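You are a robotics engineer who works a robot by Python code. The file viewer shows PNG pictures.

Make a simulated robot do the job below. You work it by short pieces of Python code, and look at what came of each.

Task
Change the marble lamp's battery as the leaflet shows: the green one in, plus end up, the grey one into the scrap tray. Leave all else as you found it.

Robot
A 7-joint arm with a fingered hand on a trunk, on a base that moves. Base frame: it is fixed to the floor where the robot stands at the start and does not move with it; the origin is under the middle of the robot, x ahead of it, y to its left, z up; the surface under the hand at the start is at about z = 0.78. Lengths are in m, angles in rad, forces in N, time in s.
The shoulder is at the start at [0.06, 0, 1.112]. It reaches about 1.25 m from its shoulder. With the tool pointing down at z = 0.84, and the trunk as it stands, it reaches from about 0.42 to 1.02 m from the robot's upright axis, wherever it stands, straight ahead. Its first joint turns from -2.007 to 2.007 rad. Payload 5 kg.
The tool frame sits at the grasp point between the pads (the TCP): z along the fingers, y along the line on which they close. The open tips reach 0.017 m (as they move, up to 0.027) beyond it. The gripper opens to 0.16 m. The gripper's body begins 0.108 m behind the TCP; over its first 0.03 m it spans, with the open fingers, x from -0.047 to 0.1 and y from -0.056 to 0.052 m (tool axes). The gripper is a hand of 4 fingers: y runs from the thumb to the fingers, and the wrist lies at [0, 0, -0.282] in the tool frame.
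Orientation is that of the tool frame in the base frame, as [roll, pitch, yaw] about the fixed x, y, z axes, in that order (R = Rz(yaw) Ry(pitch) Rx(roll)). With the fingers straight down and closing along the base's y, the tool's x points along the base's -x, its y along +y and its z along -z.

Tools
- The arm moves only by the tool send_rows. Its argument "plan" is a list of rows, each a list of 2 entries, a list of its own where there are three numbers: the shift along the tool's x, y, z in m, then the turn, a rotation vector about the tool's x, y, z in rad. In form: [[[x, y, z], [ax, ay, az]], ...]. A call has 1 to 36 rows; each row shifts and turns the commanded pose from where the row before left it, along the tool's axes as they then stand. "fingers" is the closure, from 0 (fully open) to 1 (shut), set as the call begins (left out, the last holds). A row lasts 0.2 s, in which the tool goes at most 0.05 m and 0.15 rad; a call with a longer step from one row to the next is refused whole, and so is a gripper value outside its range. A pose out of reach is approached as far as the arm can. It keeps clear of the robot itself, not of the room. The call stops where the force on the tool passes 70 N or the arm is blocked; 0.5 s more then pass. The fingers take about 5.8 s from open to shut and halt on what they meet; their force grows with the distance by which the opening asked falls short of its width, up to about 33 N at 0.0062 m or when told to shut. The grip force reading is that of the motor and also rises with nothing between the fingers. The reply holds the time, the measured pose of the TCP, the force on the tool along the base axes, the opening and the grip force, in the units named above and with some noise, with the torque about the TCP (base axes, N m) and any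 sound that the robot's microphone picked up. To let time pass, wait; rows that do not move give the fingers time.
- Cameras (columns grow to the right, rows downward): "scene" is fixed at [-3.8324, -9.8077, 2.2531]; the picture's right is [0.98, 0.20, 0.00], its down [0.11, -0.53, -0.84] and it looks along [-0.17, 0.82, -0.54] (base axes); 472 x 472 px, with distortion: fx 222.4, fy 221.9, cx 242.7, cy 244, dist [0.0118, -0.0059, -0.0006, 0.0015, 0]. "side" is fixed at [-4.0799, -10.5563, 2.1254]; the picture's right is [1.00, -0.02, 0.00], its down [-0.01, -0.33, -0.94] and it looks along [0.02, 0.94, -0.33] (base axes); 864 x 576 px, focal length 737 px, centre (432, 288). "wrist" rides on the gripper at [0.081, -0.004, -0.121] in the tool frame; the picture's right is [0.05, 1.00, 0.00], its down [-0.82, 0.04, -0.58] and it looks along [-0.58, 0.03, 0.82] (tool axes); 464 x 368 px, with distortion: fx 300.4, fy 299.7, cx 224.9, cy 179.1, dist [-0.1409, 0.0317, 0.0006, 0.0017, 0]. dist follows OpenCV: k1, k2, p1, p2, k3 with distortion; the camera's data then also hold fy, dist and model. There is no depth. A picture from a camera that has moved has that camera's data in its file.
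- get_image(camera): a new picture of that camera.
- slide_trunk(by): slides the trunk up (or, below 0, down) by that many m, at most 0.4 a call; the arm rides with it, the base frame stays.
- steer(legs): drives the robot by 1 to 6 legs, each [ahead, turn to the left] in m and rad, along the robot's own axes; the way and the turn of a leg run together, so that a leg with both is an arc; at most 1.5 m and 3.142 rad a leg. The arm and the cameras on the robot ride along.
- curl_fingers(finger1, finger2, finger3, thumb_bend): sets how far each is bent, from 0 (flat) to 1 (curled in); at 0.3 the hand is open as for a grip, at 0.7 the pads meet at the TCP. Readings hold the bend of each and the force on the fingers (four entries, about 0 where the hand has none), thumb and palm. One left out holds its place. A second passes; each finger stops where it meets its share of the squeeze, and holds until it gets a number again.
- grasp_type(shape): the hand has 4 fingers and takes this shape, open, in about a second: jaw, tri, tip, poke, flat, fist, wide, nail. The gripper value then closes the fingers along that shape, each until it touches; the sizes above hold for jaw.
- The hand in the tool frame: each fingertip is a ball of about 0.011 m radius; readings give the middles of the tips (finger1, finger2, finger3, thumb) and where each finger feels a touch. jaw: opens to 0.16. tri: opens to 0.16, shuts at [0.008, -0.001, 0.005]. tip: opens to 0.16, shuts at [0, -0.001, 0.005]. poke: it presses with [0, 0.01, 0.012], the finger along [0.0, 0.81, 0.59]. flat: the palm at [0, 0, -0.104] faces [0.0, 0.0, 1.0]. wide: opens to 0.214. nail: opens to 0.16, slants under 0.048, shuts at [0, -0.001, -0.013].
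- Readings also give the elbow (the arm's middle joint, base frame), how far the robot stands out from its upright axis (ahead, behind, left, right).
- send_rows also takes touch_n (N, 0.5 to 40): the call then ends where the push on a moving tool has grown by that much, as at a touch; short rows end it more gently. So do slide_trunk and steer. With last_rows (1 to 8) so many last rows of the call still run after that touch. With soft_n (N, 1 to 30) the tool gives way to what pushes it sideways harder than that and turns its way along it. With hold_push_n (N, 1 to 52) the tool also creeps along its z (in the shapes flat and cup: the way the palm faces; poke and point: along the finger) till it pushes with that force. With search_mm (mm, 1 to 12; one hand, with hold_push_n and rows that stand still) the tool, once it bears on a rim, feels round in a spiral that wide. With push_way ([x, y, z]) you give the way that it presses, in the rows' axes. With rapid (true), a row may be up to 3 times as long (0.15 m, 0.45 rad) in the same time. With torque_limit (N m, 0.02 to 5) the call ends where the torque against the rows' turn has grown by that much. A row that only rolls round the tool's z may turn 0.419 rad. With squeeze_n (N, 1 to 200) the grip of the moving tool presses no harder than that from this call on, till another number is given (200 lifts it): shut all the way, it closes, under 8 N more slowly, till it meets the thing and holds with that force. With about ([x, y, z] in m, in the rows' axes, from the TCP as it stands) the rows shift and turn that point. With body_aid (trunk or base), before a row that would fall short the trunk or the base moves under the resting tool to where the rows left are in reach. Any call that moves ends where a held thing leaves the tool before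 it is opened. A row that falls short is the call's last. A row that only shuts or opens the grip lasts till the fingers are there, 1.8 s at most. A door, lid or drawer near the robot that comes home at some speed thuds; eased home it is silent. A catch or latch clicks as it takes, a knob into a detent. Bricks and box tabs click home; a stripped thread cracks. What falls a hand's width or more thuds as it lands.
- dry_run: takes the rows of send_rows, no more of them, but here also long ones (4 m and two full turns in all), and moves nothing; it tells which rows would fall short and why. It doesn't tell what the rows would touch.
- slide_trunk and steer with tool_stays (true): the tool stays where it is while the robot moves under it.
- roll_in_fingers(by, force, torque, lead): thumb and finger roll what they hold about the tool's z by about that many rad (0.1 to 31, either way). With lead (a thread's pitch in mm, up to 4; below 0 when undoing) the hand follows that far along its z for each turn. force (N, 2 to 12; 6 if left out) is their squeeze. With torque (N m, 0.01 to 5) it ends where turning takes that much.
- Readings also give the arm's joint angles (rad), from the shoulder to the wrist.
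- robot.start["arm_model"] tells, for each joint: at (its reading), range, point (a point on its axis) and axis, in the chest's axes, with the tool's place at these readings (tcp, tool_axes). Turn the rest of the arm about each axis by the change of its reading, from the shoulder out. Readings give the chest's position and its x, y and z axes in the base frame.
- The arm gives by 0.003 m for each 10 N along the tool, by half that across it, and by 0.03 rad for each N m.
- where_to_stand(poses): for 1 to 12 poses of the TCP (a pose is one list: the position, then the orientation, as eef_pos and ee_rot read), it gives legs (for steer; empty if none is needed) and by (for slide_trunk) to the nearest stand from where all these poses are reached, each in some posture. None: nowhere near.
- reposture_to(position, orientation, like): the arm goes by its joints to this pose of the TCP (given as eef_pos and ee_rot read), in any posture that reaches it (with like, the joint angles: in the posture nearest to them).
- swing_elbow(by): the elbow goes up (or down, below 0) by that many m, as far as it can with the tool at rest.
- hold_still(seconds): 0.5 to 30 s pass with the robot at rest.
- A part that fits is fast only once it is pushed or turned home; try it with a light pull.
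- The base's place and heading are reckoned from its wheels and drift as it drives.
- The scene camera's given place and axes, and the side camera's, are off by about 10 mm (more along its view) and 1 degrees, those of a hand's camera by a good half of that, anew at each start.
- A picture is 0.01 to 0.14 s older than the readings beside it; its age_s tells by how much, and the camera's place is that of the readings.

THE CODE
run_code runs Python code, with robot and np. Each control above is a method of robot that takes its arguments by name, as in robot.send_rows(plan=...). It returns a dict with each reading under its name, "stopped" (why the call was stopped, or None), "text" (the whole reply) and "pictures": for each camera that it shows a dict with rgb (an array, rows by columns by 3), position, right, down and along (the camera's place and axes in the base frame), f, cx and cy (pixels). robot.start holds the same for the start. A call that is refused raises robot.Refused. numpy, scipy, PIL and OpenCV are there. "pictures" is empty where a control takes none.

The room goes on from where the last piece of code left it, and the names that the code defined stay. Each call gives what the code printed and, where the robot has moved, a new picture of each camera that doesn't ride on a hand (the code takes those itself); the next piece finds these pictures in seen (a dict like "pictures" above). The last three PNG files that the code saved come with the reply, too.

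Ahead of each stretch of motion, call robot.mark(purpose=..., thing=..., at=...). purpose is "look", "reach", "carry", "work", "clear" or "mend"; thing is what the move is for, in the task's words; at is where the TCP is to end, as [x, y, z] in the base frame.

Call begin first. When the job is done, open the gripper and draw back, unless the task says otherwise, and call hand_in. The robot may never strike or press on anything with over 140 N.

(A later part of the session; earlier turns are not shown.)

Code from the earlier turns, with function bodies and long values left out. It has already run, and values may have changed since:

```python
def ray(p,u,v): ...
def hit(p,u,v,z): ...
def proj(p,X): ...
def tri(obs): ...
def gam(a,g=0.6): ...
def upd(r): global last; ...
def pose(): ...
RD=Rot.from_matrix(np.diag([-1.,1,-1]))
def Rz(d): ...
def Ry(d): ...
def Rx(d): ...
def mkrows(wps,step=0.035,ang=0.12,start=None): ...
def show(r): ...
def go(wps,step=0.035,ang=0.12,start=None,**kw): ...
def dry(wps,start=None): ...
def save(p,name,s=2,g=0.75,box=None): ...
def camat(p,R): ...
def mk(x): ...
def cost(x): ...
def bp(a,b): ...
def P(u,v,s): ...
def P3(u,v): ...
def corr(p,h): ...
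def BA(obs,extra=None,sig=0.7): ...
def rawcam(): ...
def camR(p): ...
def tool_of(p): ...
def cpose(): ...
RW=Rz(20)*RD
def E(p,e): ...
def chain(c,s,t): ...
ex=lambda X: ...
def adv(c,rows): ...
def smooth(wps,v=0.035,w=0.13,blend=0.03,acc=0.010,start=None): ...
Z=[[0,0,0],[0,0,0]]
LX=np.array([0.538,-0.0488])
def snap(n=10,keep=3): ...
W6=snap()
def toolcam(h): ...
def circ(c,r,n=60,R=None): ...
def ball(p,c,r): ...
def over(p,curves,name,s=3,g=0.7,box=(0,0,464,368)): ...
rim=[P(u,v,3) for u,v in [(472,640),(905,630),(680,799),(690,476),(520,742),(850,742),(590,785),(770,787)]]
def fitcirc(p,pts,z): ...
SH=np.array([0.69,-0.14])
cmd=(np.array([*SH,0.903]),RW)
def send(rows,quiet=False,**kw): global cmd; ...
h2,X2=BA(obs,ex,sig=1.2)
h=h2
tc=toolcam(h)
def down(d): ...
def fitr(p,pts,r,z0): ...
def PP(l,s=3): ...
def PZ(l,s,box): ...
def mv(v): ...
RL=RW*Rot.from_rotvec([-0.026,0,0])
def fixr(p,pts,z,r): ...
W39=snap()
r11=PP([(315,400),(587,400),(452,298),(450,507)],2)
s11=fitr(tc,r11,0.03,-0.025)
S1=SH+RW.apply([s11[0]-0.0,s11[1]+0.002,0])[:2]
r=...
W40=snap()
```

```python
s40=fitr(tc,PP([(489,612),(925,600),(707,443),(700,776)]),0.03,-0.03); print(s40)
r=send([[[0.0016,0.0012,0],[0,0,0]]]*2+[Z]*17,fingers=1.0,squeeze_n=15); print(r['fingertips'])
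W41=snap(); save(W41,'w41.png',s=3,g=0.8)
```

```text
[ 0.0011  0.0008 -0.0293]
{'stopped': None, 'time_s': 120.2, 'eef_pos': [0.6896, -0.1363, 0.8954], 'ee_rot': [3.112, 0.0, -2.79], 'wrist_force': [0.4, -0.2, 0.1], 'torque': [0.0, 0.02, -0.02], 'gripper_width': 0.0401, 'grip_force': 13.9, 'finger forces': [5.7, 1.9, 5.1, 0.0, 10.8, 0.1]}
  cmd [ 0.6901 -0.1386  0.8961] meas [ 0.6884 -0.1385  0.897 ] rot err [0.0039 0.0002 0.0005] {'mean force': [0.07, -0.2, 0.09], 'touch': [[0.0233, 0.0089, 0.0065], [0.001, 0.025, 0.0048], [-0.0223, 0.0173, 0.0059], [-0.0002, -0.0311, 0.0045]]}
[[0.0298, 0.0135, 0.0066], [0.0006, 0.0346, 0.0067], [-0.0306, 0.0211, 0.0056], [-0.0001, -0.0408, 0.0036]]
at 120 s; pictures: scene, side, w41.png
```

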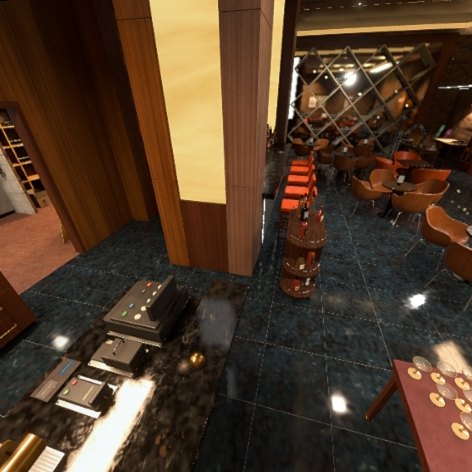

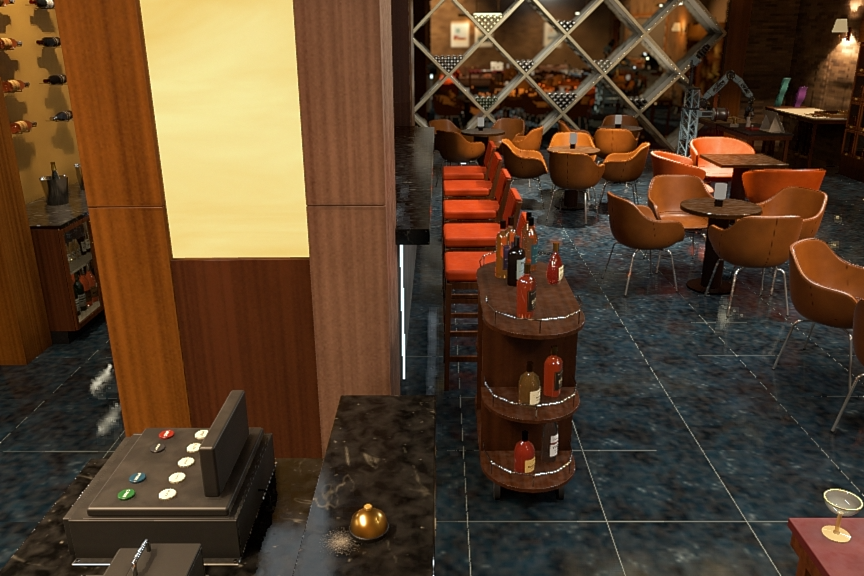

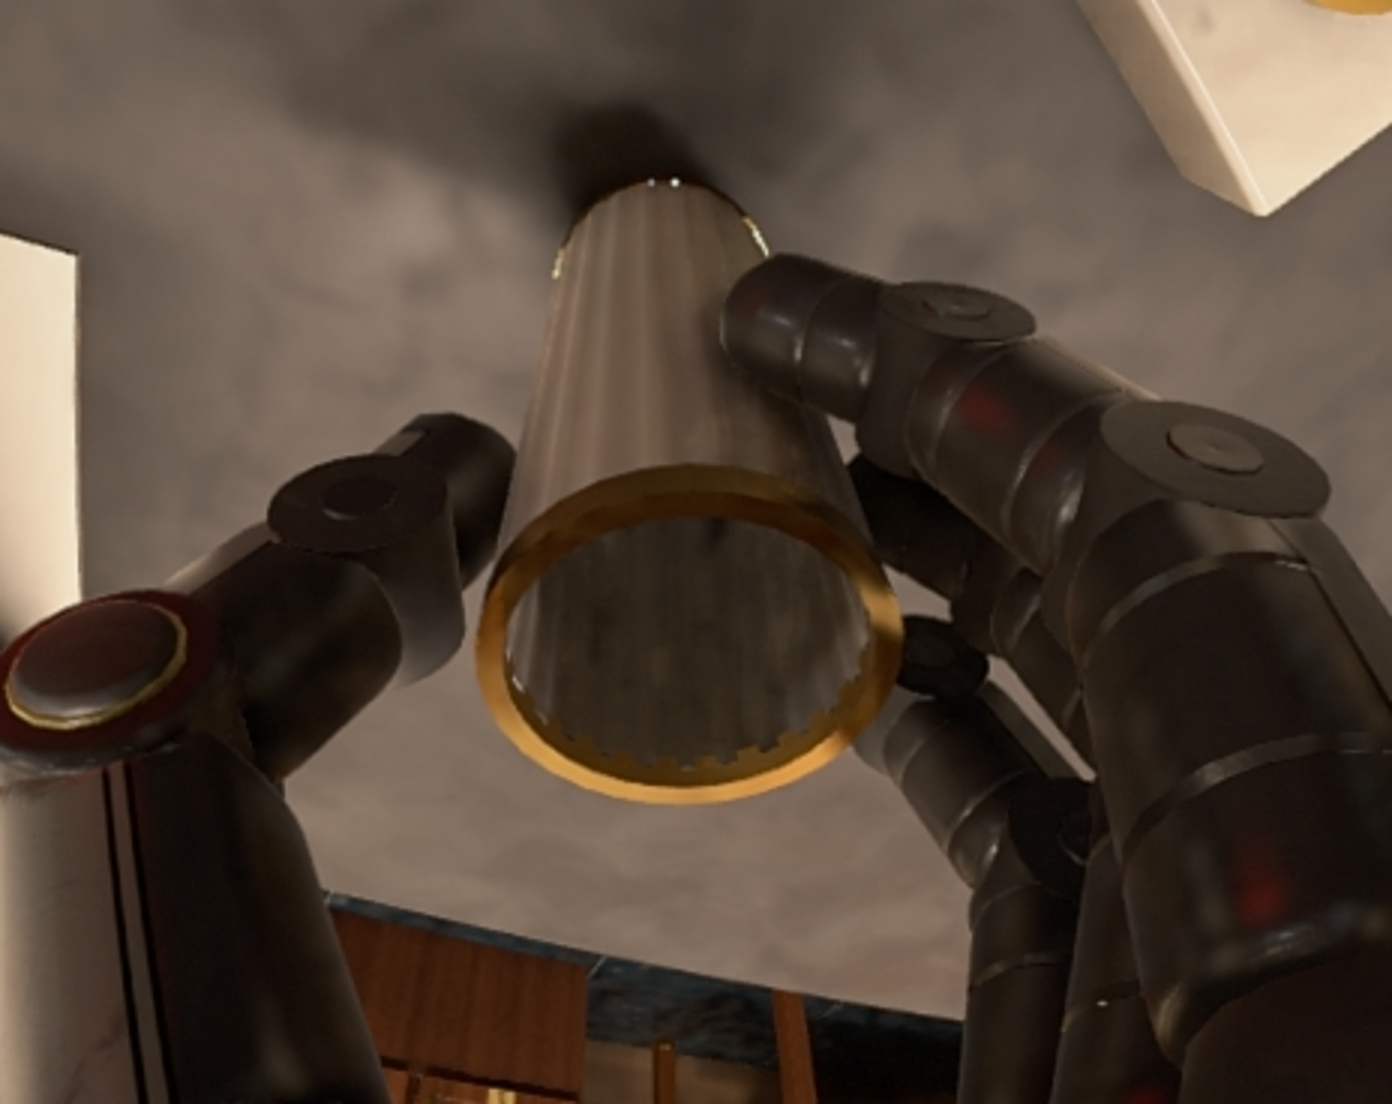

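```python
H0=LX+RW.apply([0.0015,0.0,0])[:2]
robot.mark(purpose='carry',thing='lamp shade',at=[*H0,0.941])
r=send(smooth([([cmd[0][0],cmd[0][1],1.078],RL),([*H0,1.078],RL),([*H0,1.024],RL)],v=0.028,blend=0.035,acc=0.007)+[Z])
W42=snap(); save(W42,'w42.png',s=3,g=0.8); save(W42,'w42z.png',s=8,g=0.8,box=(150,20,305,110))
```

```text
{'stopped': None, 'time_s': 124.2, 'eef_pos': [0.5351, -0.0463, 1.0247], 'ee_rot': [3.112, 0.0, -2.791], 'wrist_force': [-0.1, -0.5, -1.3], 'torque': [0.0, 0.03, -0.01], 'gripper_width': 0.0394, 'grip_force': 15.4, 'finger forces': [6.1, 3.1, 5.5, 0.0, 13.5, 0.1]}
  cmd [ 0.5366 -0.0493  1.024 ] meas [ 0.535  -0.0477  1.0243] rot err [0.0051 0.0024 0.0008] {'touch': [[0.0232, 0.009, 0.0074], [0.0002, 0.0248, 0.0051], [-0.0224, 0.0165, 0.0064], [0.0, -0.0313, 0.0032]]}
at 124 s; pictures: scene, side, w42.png, w42z.png
```

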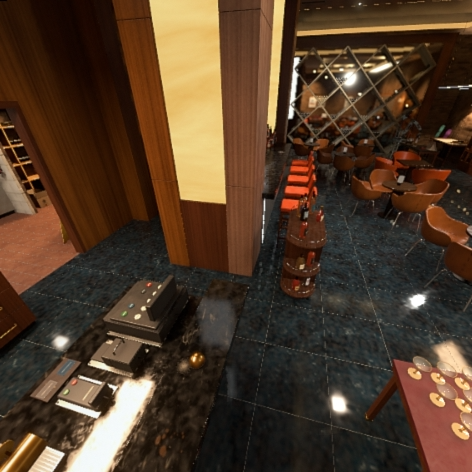

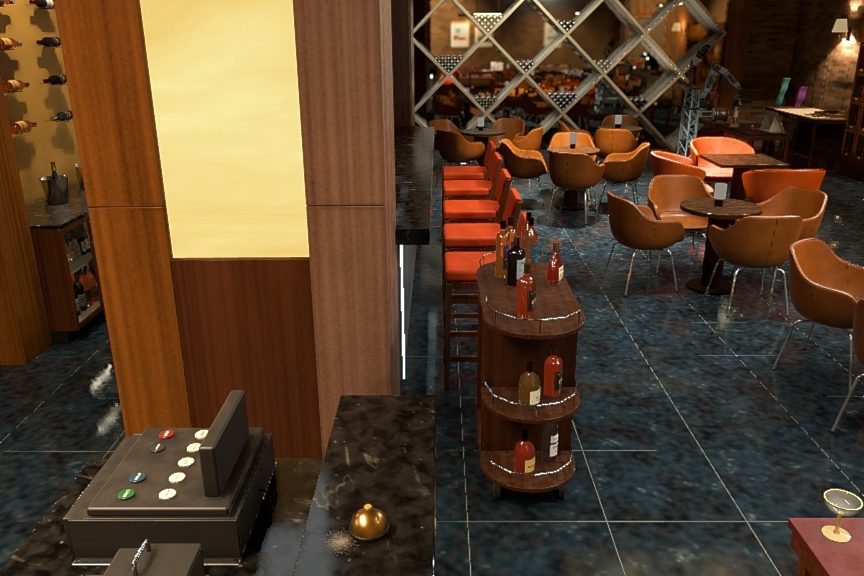

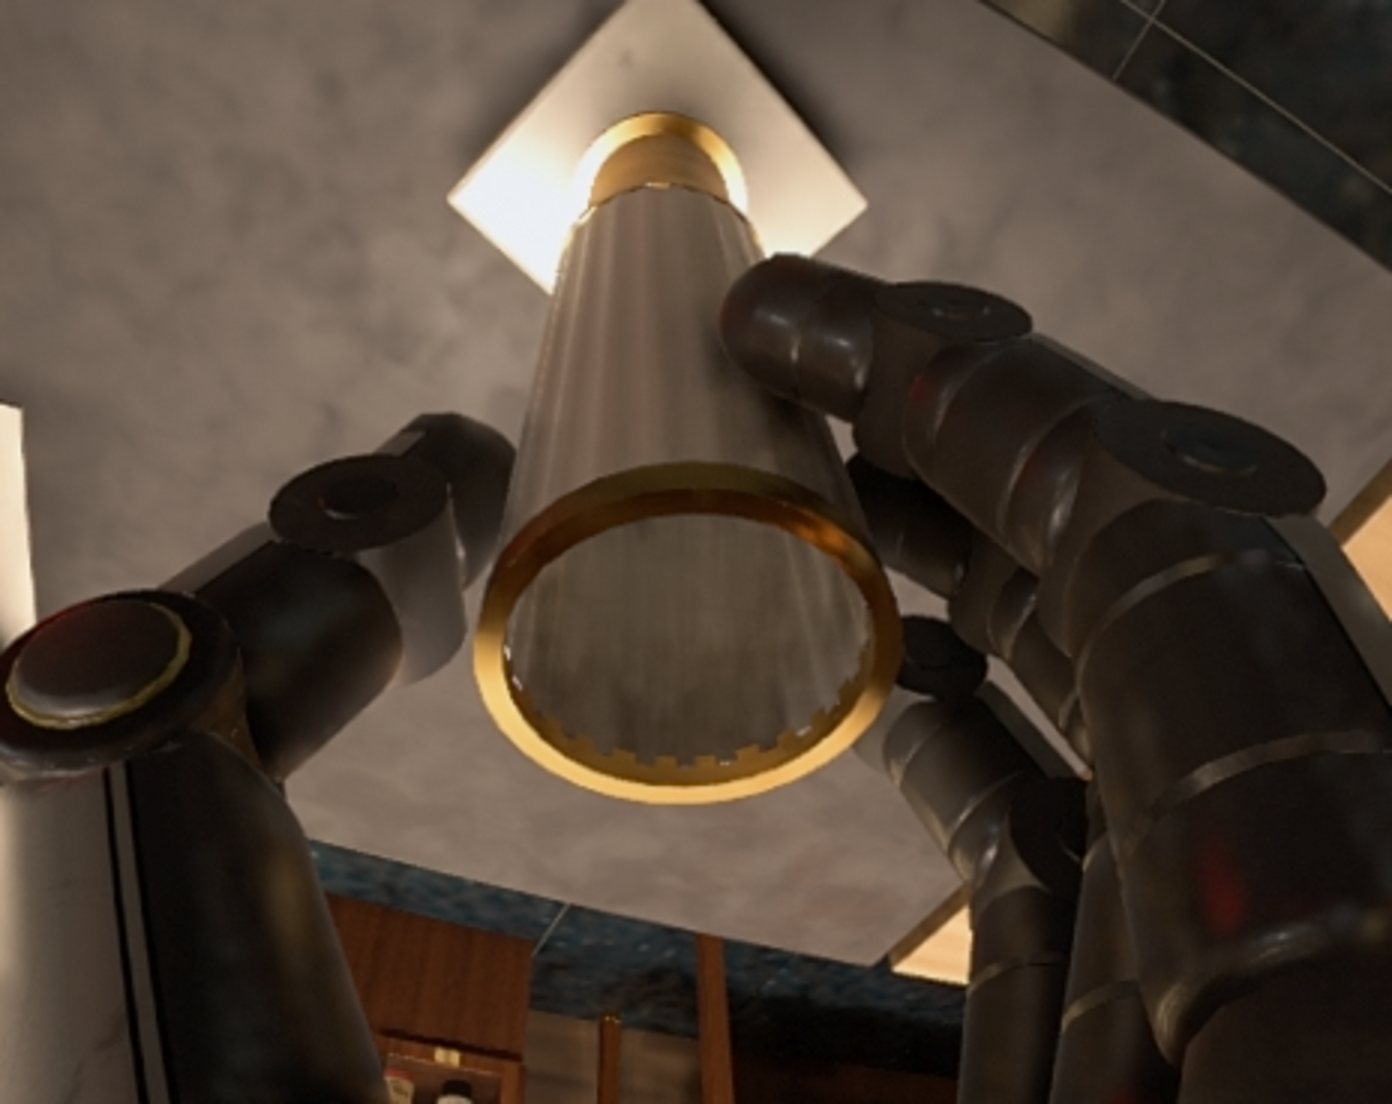

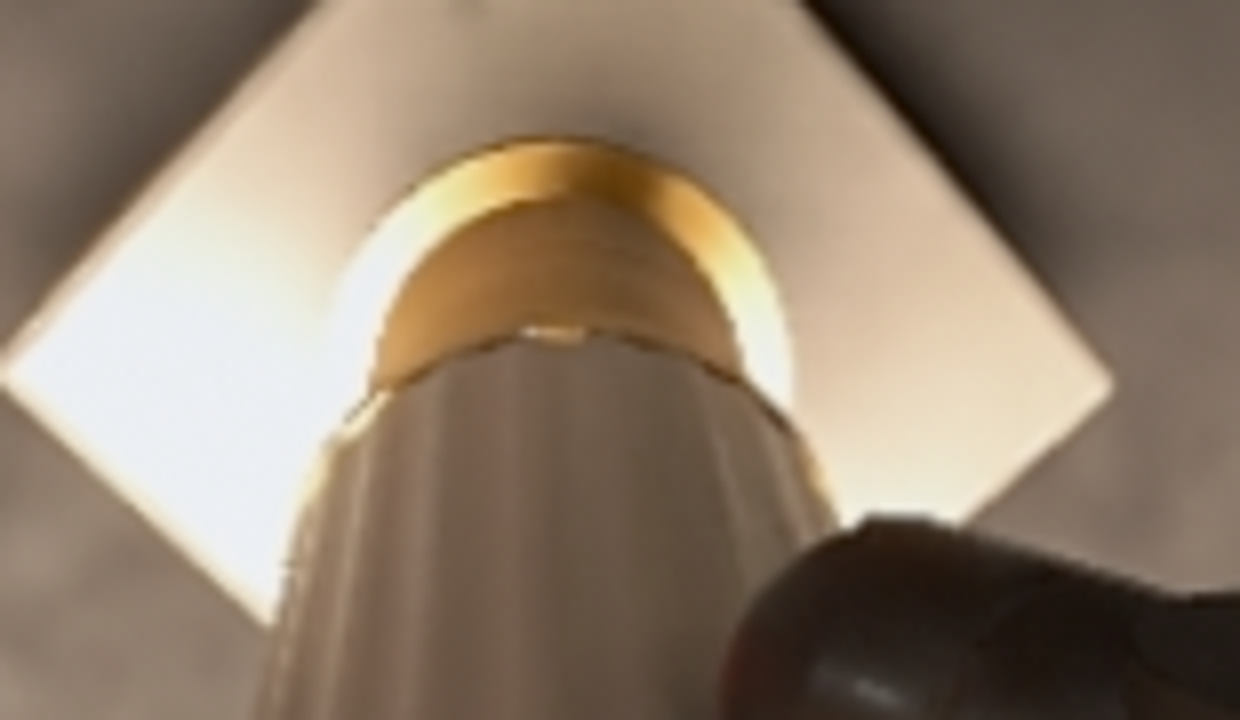

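```python
c=corr(W42,h); zt=tool_of(W42)[0][2]; bx=(150,20)
print('base',np.mean([hit(c,*P(u,v,3),0.8185) for u,v in [(446,200),(869,204)]],0))
print('flange',fitcirc(c,PZ([(355,260),(560,133),(792,360),(440,165),(700,185)],8,bx),0.821))
print('body',fitcirc(c,PZ([(380,340),(560,196),(735,330),(440,240),(680,245)],8,bx),0.824))
foot=PZ([(283,570),(330,435),(400,375),(470,342),(560,325),(660,340),(740,380),(795,432),(835,510)],8,bx)
print('foot',fitcirc(c,foot,zt-0.1175),fixr(c,foot,zt-0.1175,0.03))
print('rim',fitcirc(c,PP([(474,648),(902,640),(690,488),(685,803)]),zt+0.030))
c=corr(W41,h); zt=tool_of(W41)[0][2]
print('ref standing foot',fixr(c,PP([(553,275),(665,177),(769,255),(585,212),(735,203)]),zt-0.1175,0.03),'rim',fitcirc(c,PP([(476,648),(904,640),(690,490),(685,804)]),zt+0.030))
```

```text
base [ 0.5374 -0.0496  0.8185]
flange (array([ 0.5369, -0.0495,  0.0309]), np.float64(0.000380931133393457))
body (array([ 0.5375, -0.0495,  0.0242]), np.float64(0.00020648087774079518))
foot (array([ 0.5392, -0.0496,  0.0294]), np.float64(0.00045409361798840267)) [ 0.5399 -0.0493]
rim (array([ 0.5404, -0.0482,  0.0301]), np.float64(5.4590333565050775e-05))
ref standing foot [ 0.6924 -0.1402] rim (array([ 0.6939, -0.1386,  0.0302]), np.float64(4.959626975777759e-05))
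at 124 s; pictures: none, as the robot has not moved
```

```python
r=send([mv([-0.0008,-0.0002,-0.004])]*2+[down(0.003)]*22+[down(0.002)]*7,touch_n=4)
W43=snap(); save(W43,'w43.png',s=3,g=0.8)
```

```text
{'stopped': "stopped in row 31: the force on the tool changed by as much as was asked; the commanded pose now lies on the row's line, as far along as the tool got", 'time_s': 130.9, 'eef_pos': [0.5339, -0.0478, 0.9417], 'ee_rot': [3.117, 0.0, -2.79], 'wrist_force': [0.5, 1.5, 1.4], 'torque': [0.06, 0.02, 0.03], 'gripper_width': 0.0395, 'grip_force': 14.8, 'finger forces': [6.3, 4.4, 6.5, 0.0, 14.6, 0.1]}
  cmd [ 0.5351 -0.0497  0.9417] meas [ 0.5352 -0.0484  0.9421] rot err [-0.0023 -0.      0.0015] {'touch': [[0.0228, 0.0089, 0.0071], [0.0004, 0.0245, 0.0053], [-0.0236, 0.0153, 0.0061], [-0.0004, -0.0312, 0.0044]]}
at 131 s; pictures: scene, side, w43.png
```

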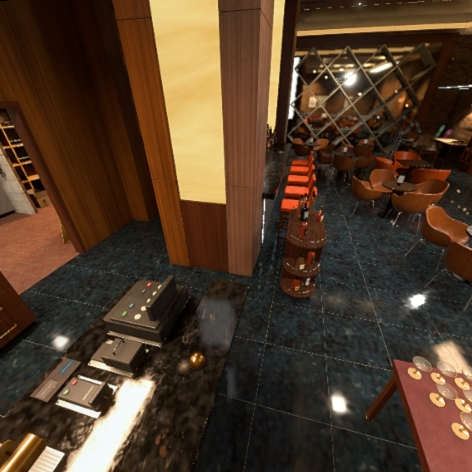

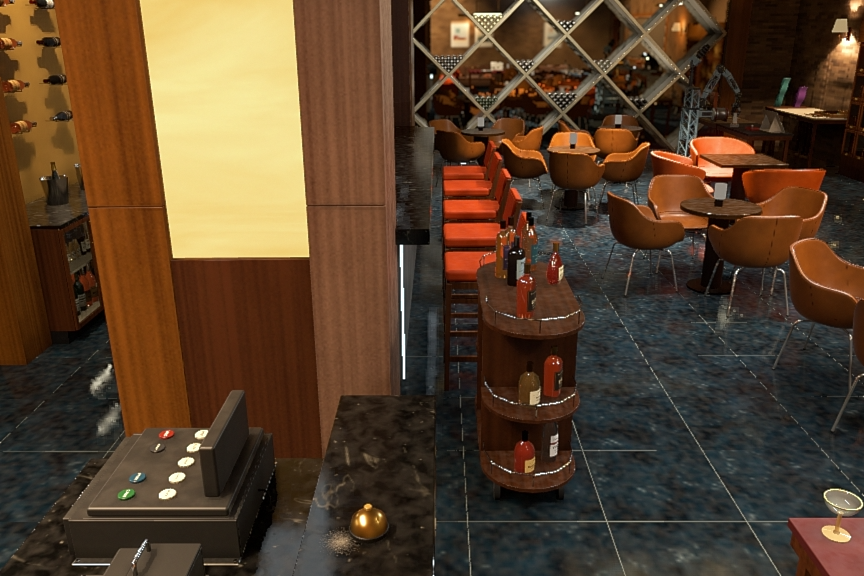

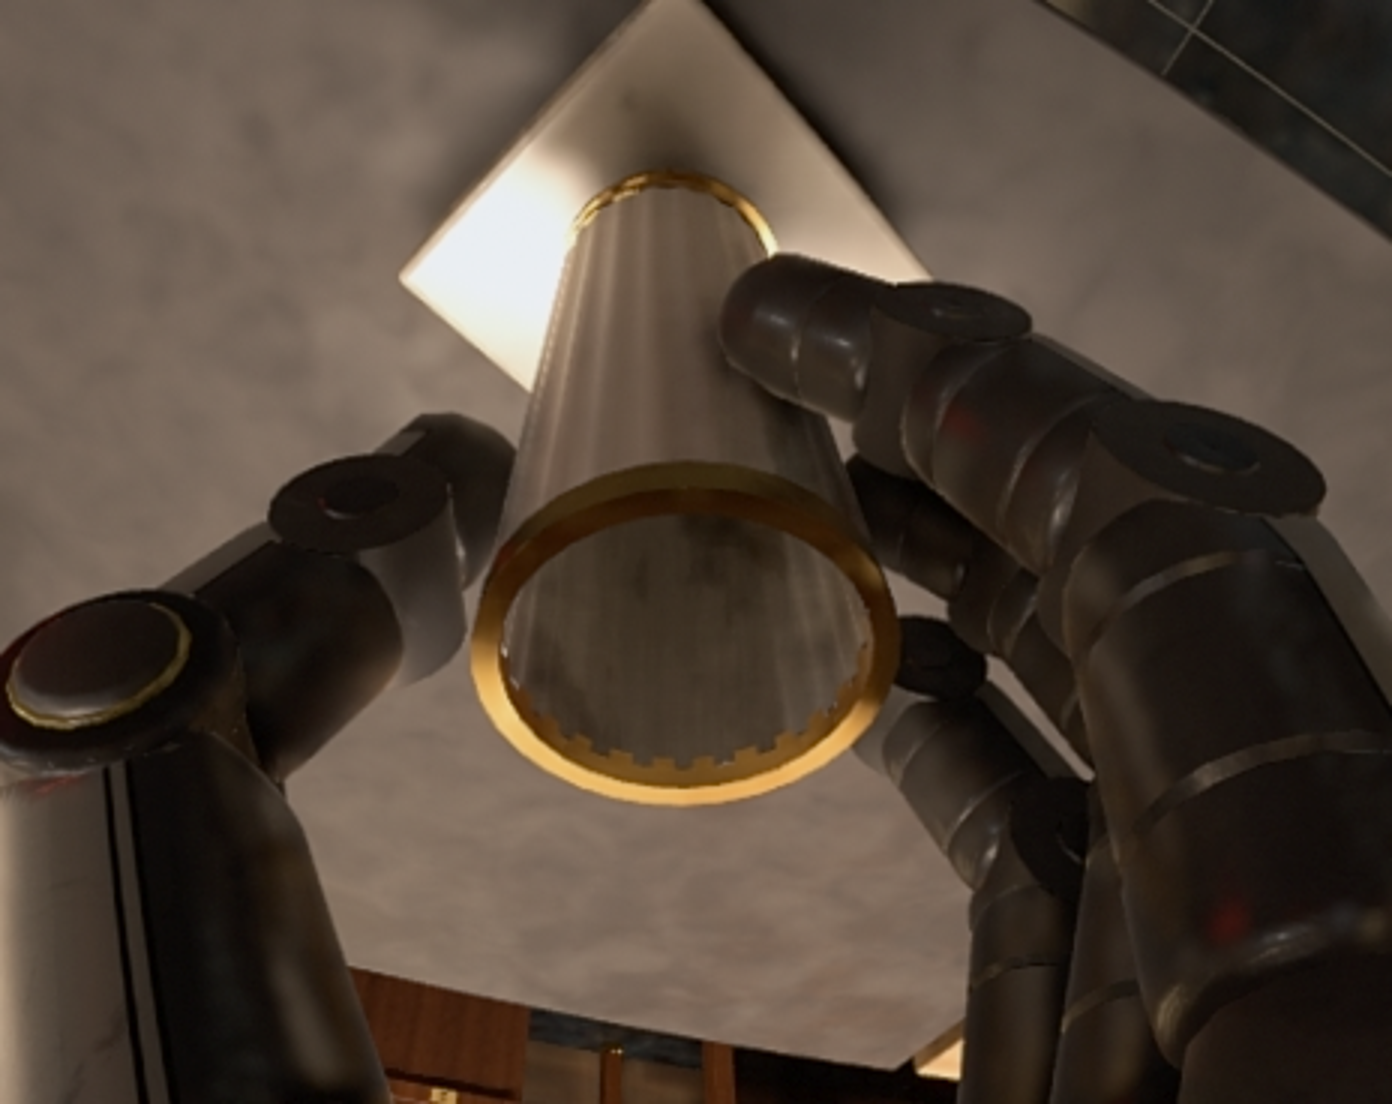

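```python
robot.mark(purpose='work',thing='lamp shade',at=[cmd[0][0],cmd[0][1],0.940])
r=send([down(0.001)]*3+[Z]*2)
W44=snap(); save(W44,'w44.png',s=3,g=0.8)
```

```text
{'stopped': None, 'time_s': 131.9, 'eef_pos': [0.5334, -0.0478, 0.9412], 'ee_rot': [3.119, 0.002, -2.79], 'wrist_force': [2.1, 0.4, 8.7], 'torque': [0.01, 0.02, 0.01], 'gripper_width': 0.0398, 'grip_force': 15.4, 'finger forces': [6.2, 4.5, 7.4, 0.0, 15.5, 0.1]}
  cmd [ 0.5351 -0.0497  0.9387] meas [ 0.534  -0.0491  0.9422] rot err [-0.0013 -0.003  -0.0003] {'mean force': [1.9, 0.6, 8.18], 'touch': [[0.0224, 0.0085, 0.0072], [0.0006, 0.0253, 0.004], [-0.0233, 0.0159, 0.0062], [-0.0003, -0.0314, 0.004]]}
at 132 s; pictures: scene, side, w44.png
```

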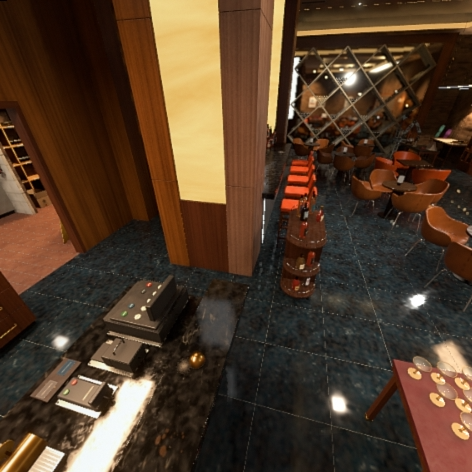

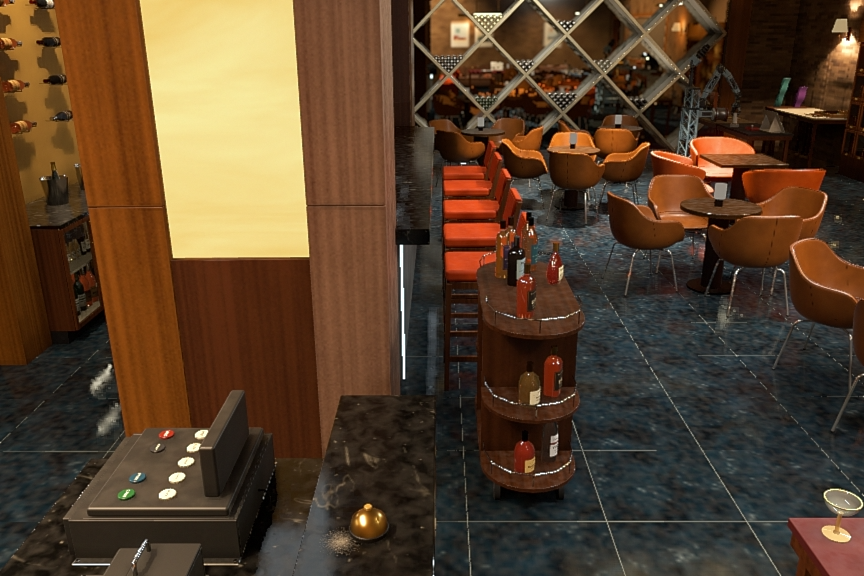

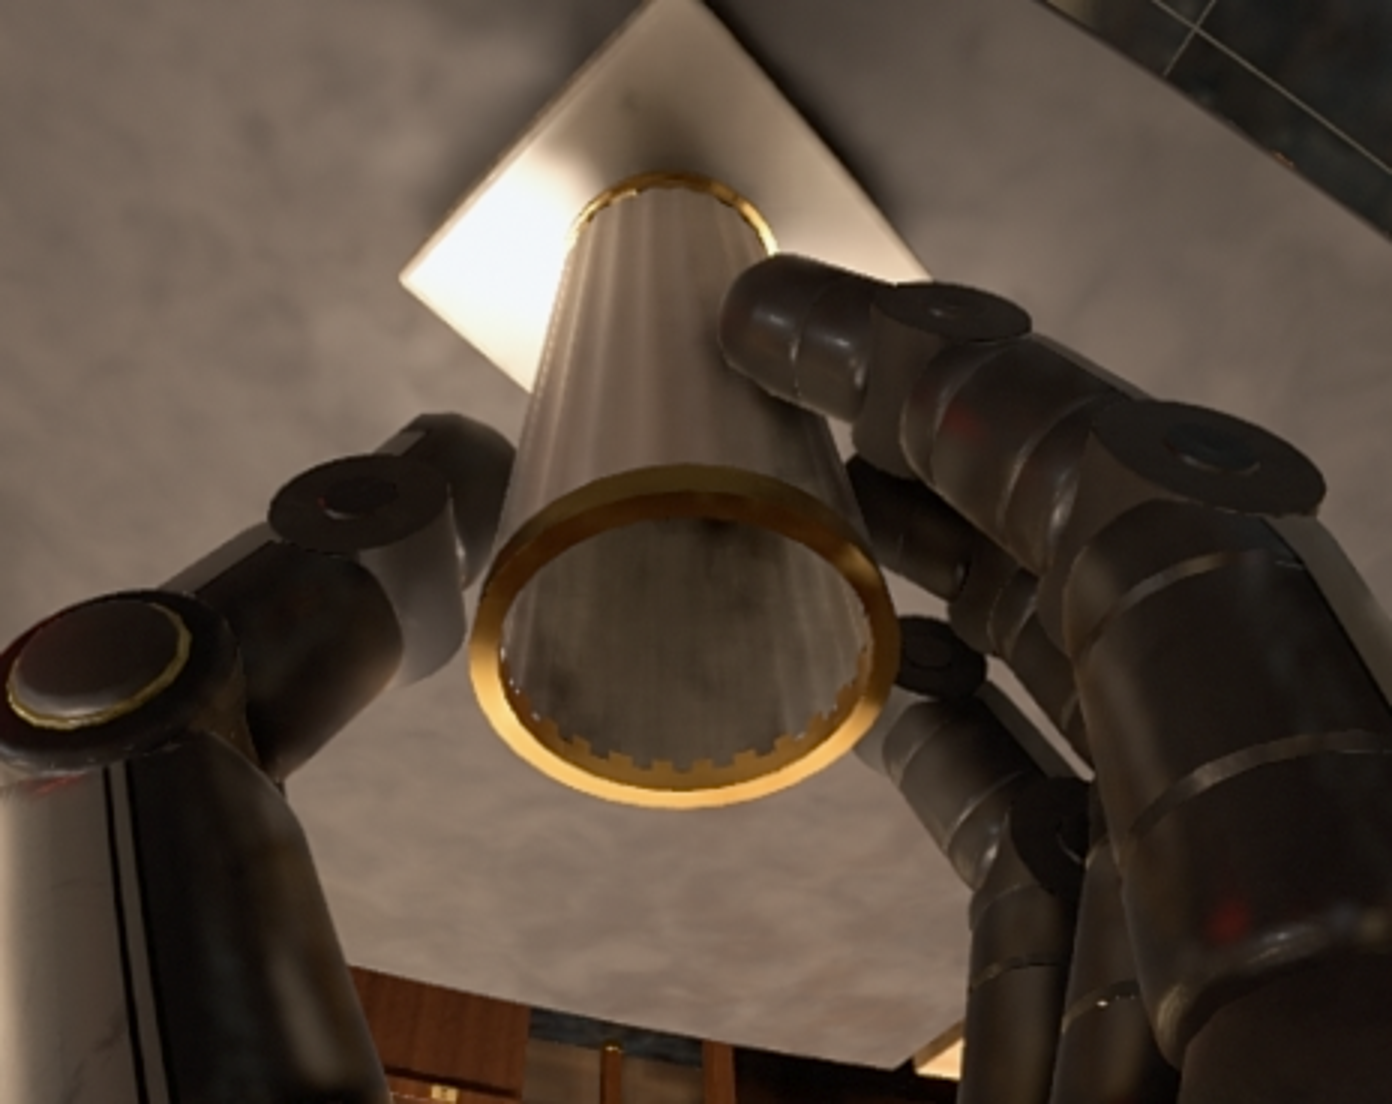

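```python
END=[0.49,-0.21,1.14]
robot.mark(purpose='clear',thing='lamp shade',at=END)
r=send([down(-0.002)]+[Z]*8,fingers=0.0); print(r['fingertips'])
W45=snap(); save(W45,'w45.png',s=3,g=0.8)
if max(r['finger forces'])<0.5 and r['gripper_width']>0.07:
    rows=smooth([([cmd[0][0],cmd[0][1],1.05],RL),(END,Ry(12)*Rz(5)*RD)],v=0.03,blend=0.03)
    r=send(rows+[Z]*2,fingers=0.0)
    W46=snap(); save(W46,'w46.png',s=3,g=0.8)
```

```text
{'stopped': None, 'time_s': 134.2, 'eef_pos': [0.5334, -0.0473, 0.9403], 'ee_rot': [3.117, 0.0, -2.79], 'wrist_force': [0.9, 0.0, -0.5], 'torque': [0.01, -0.03, -0.03], 'gripper_width': 0.1413, 'grip_force': 0.1, 'finger forces': [0.1, 0.0, 0.0, 0.1, 0.0, 0.1]}
  cmd [ 0.5351 -0.0497  0.9407] meas [ 0.5347 -0.0487  0.9395] rot err [-0.0019 -0.0006  0.0012] {'mean force': [0.64, 0.41, 0.7]}
[[0.0296, 0.0804, 0.0062], [0.0005, 0.0855, 0.0064], [-0.0298, 0.0802, 0.0058], [0.0001, -0.0903, 0.0046]]
{'stopped': None, 'time_s': 137.4, 'eef_pos': [0.4895, -0.2093, 1.1395], 'ee_rot': [3.123, -0.21, -3.051], 'wrist_force': [0.4, 0.0, -0.3], 'torque': [0.03, 0.01, 0.01], 'gripper_width': 0.1587, 'grip_force': 0.1, 'finger forces': [0.0, 0.0, 0.0, 0.1, 0.1, 0.1]}
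  cmd [ 0.49 -0.21  1.14] meas [ 0.49   -0.2101  1.1385] rot err [-0.0031  0.0012  0.0021] {'mean force': [0.26, 0.19, 0.19]}
at 137 s; pictures: scene, side, w45.png, w46.png
```

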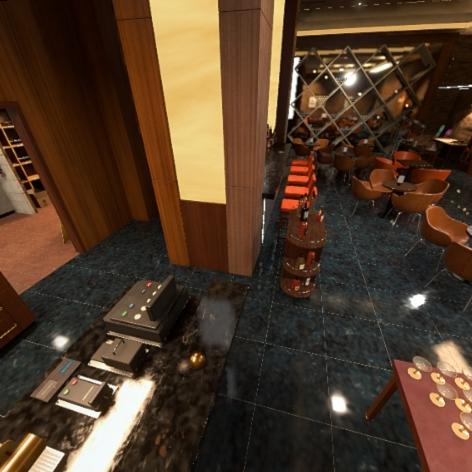

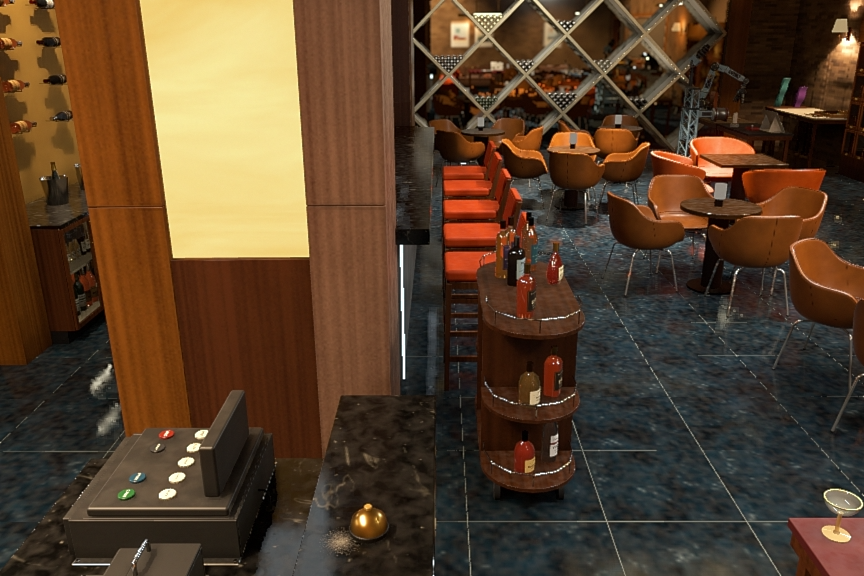

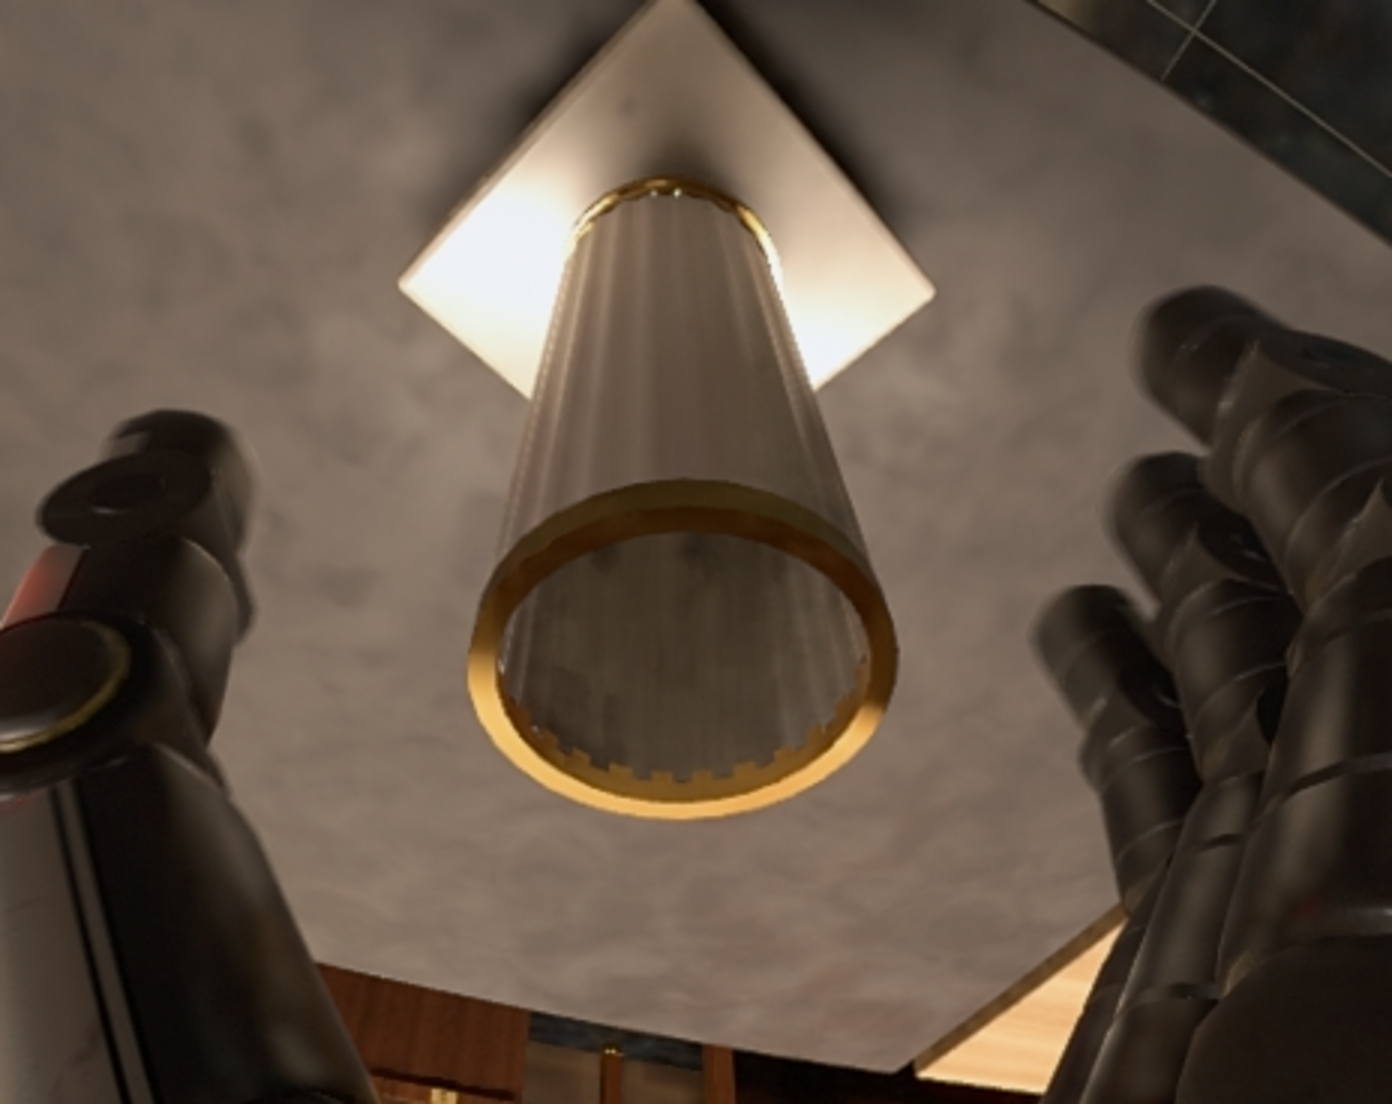

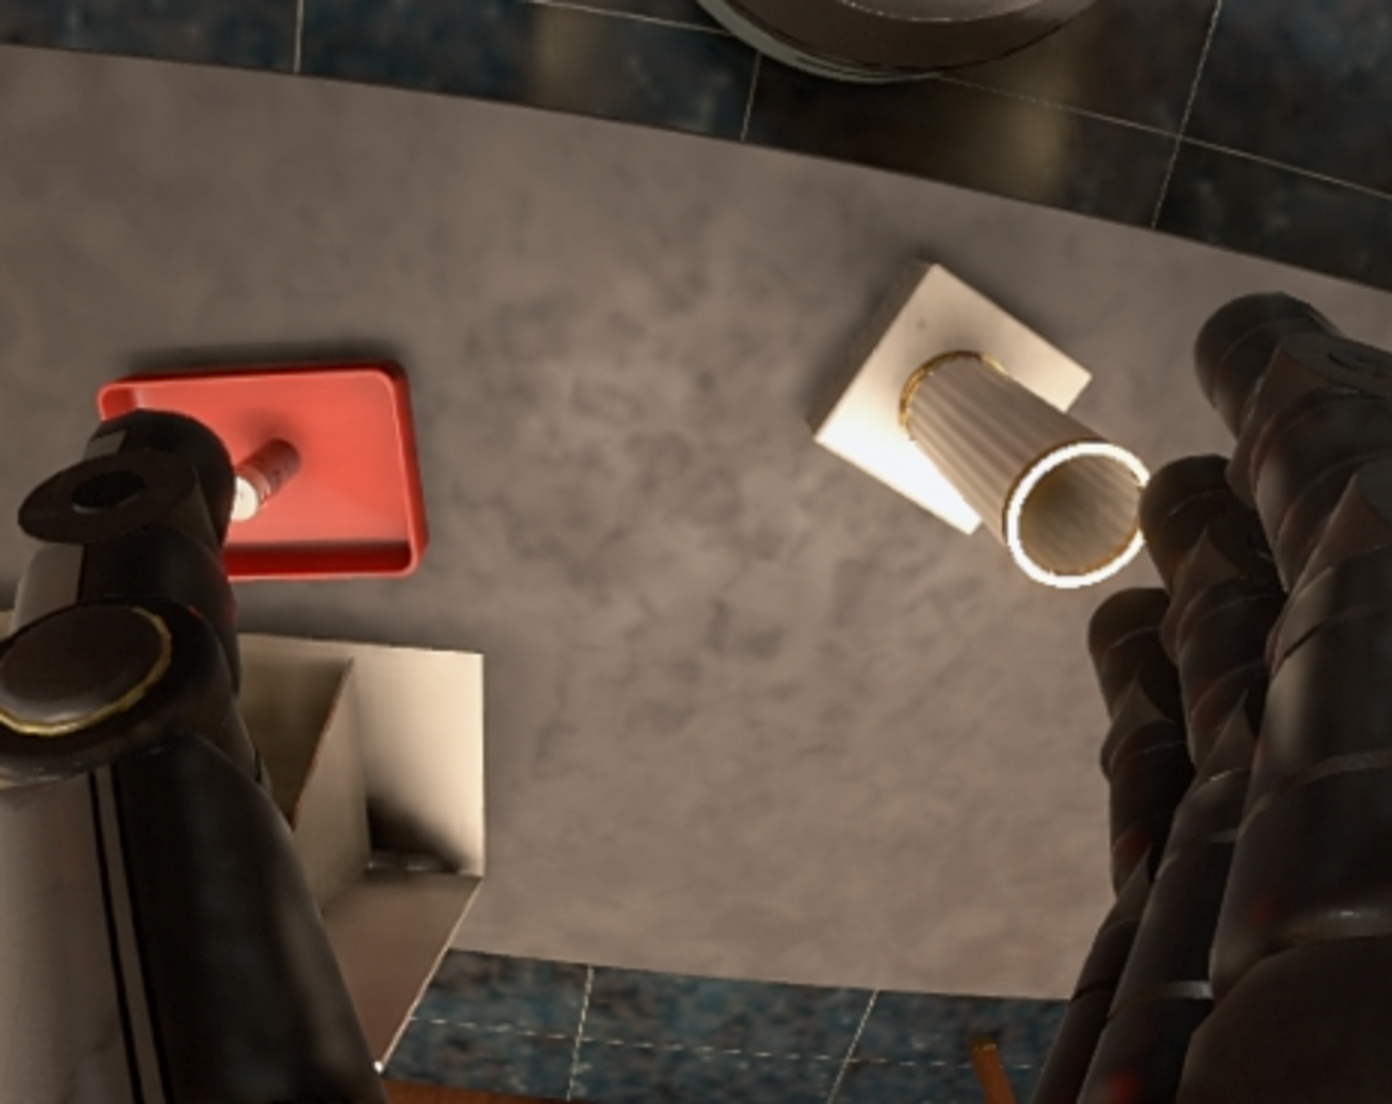

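```python
c=corr(W46,h)
for k,uv in [('b2',(1093,377)),('b3',(813,438)),('b4',(970,535)),('e1',(483,654)),('top',(1079,515))]:
    print(k,hit(c,*P(*uv,3),X2[k][2])-X2[k])
print('rim now',fitr(corr(W45,h),PP([(468,665),(899,655),(685,505),(682,821)]),0.03,0.97),'before',fitr(corr(W6,h),rim,0.03,0.97))
```

```text
b2 [0.0019 0.0004 0.    ]
b3 [ 0.0006 -0.0014  0.    ]
b4 [ 0.0016 -0.0001  0.    ]
e1 [ 0.0013 -0.0007  0.    ]
top [ 0.     -0.0014  0.    ]
rim now [ 0.5408 -0.0494  0.9726] before [ 0.5393 -0.0494  0.9743]
at 137 s; pictures: none, as the robot has not moved
```

Request:
hand_in()

```text
Handed in.
```

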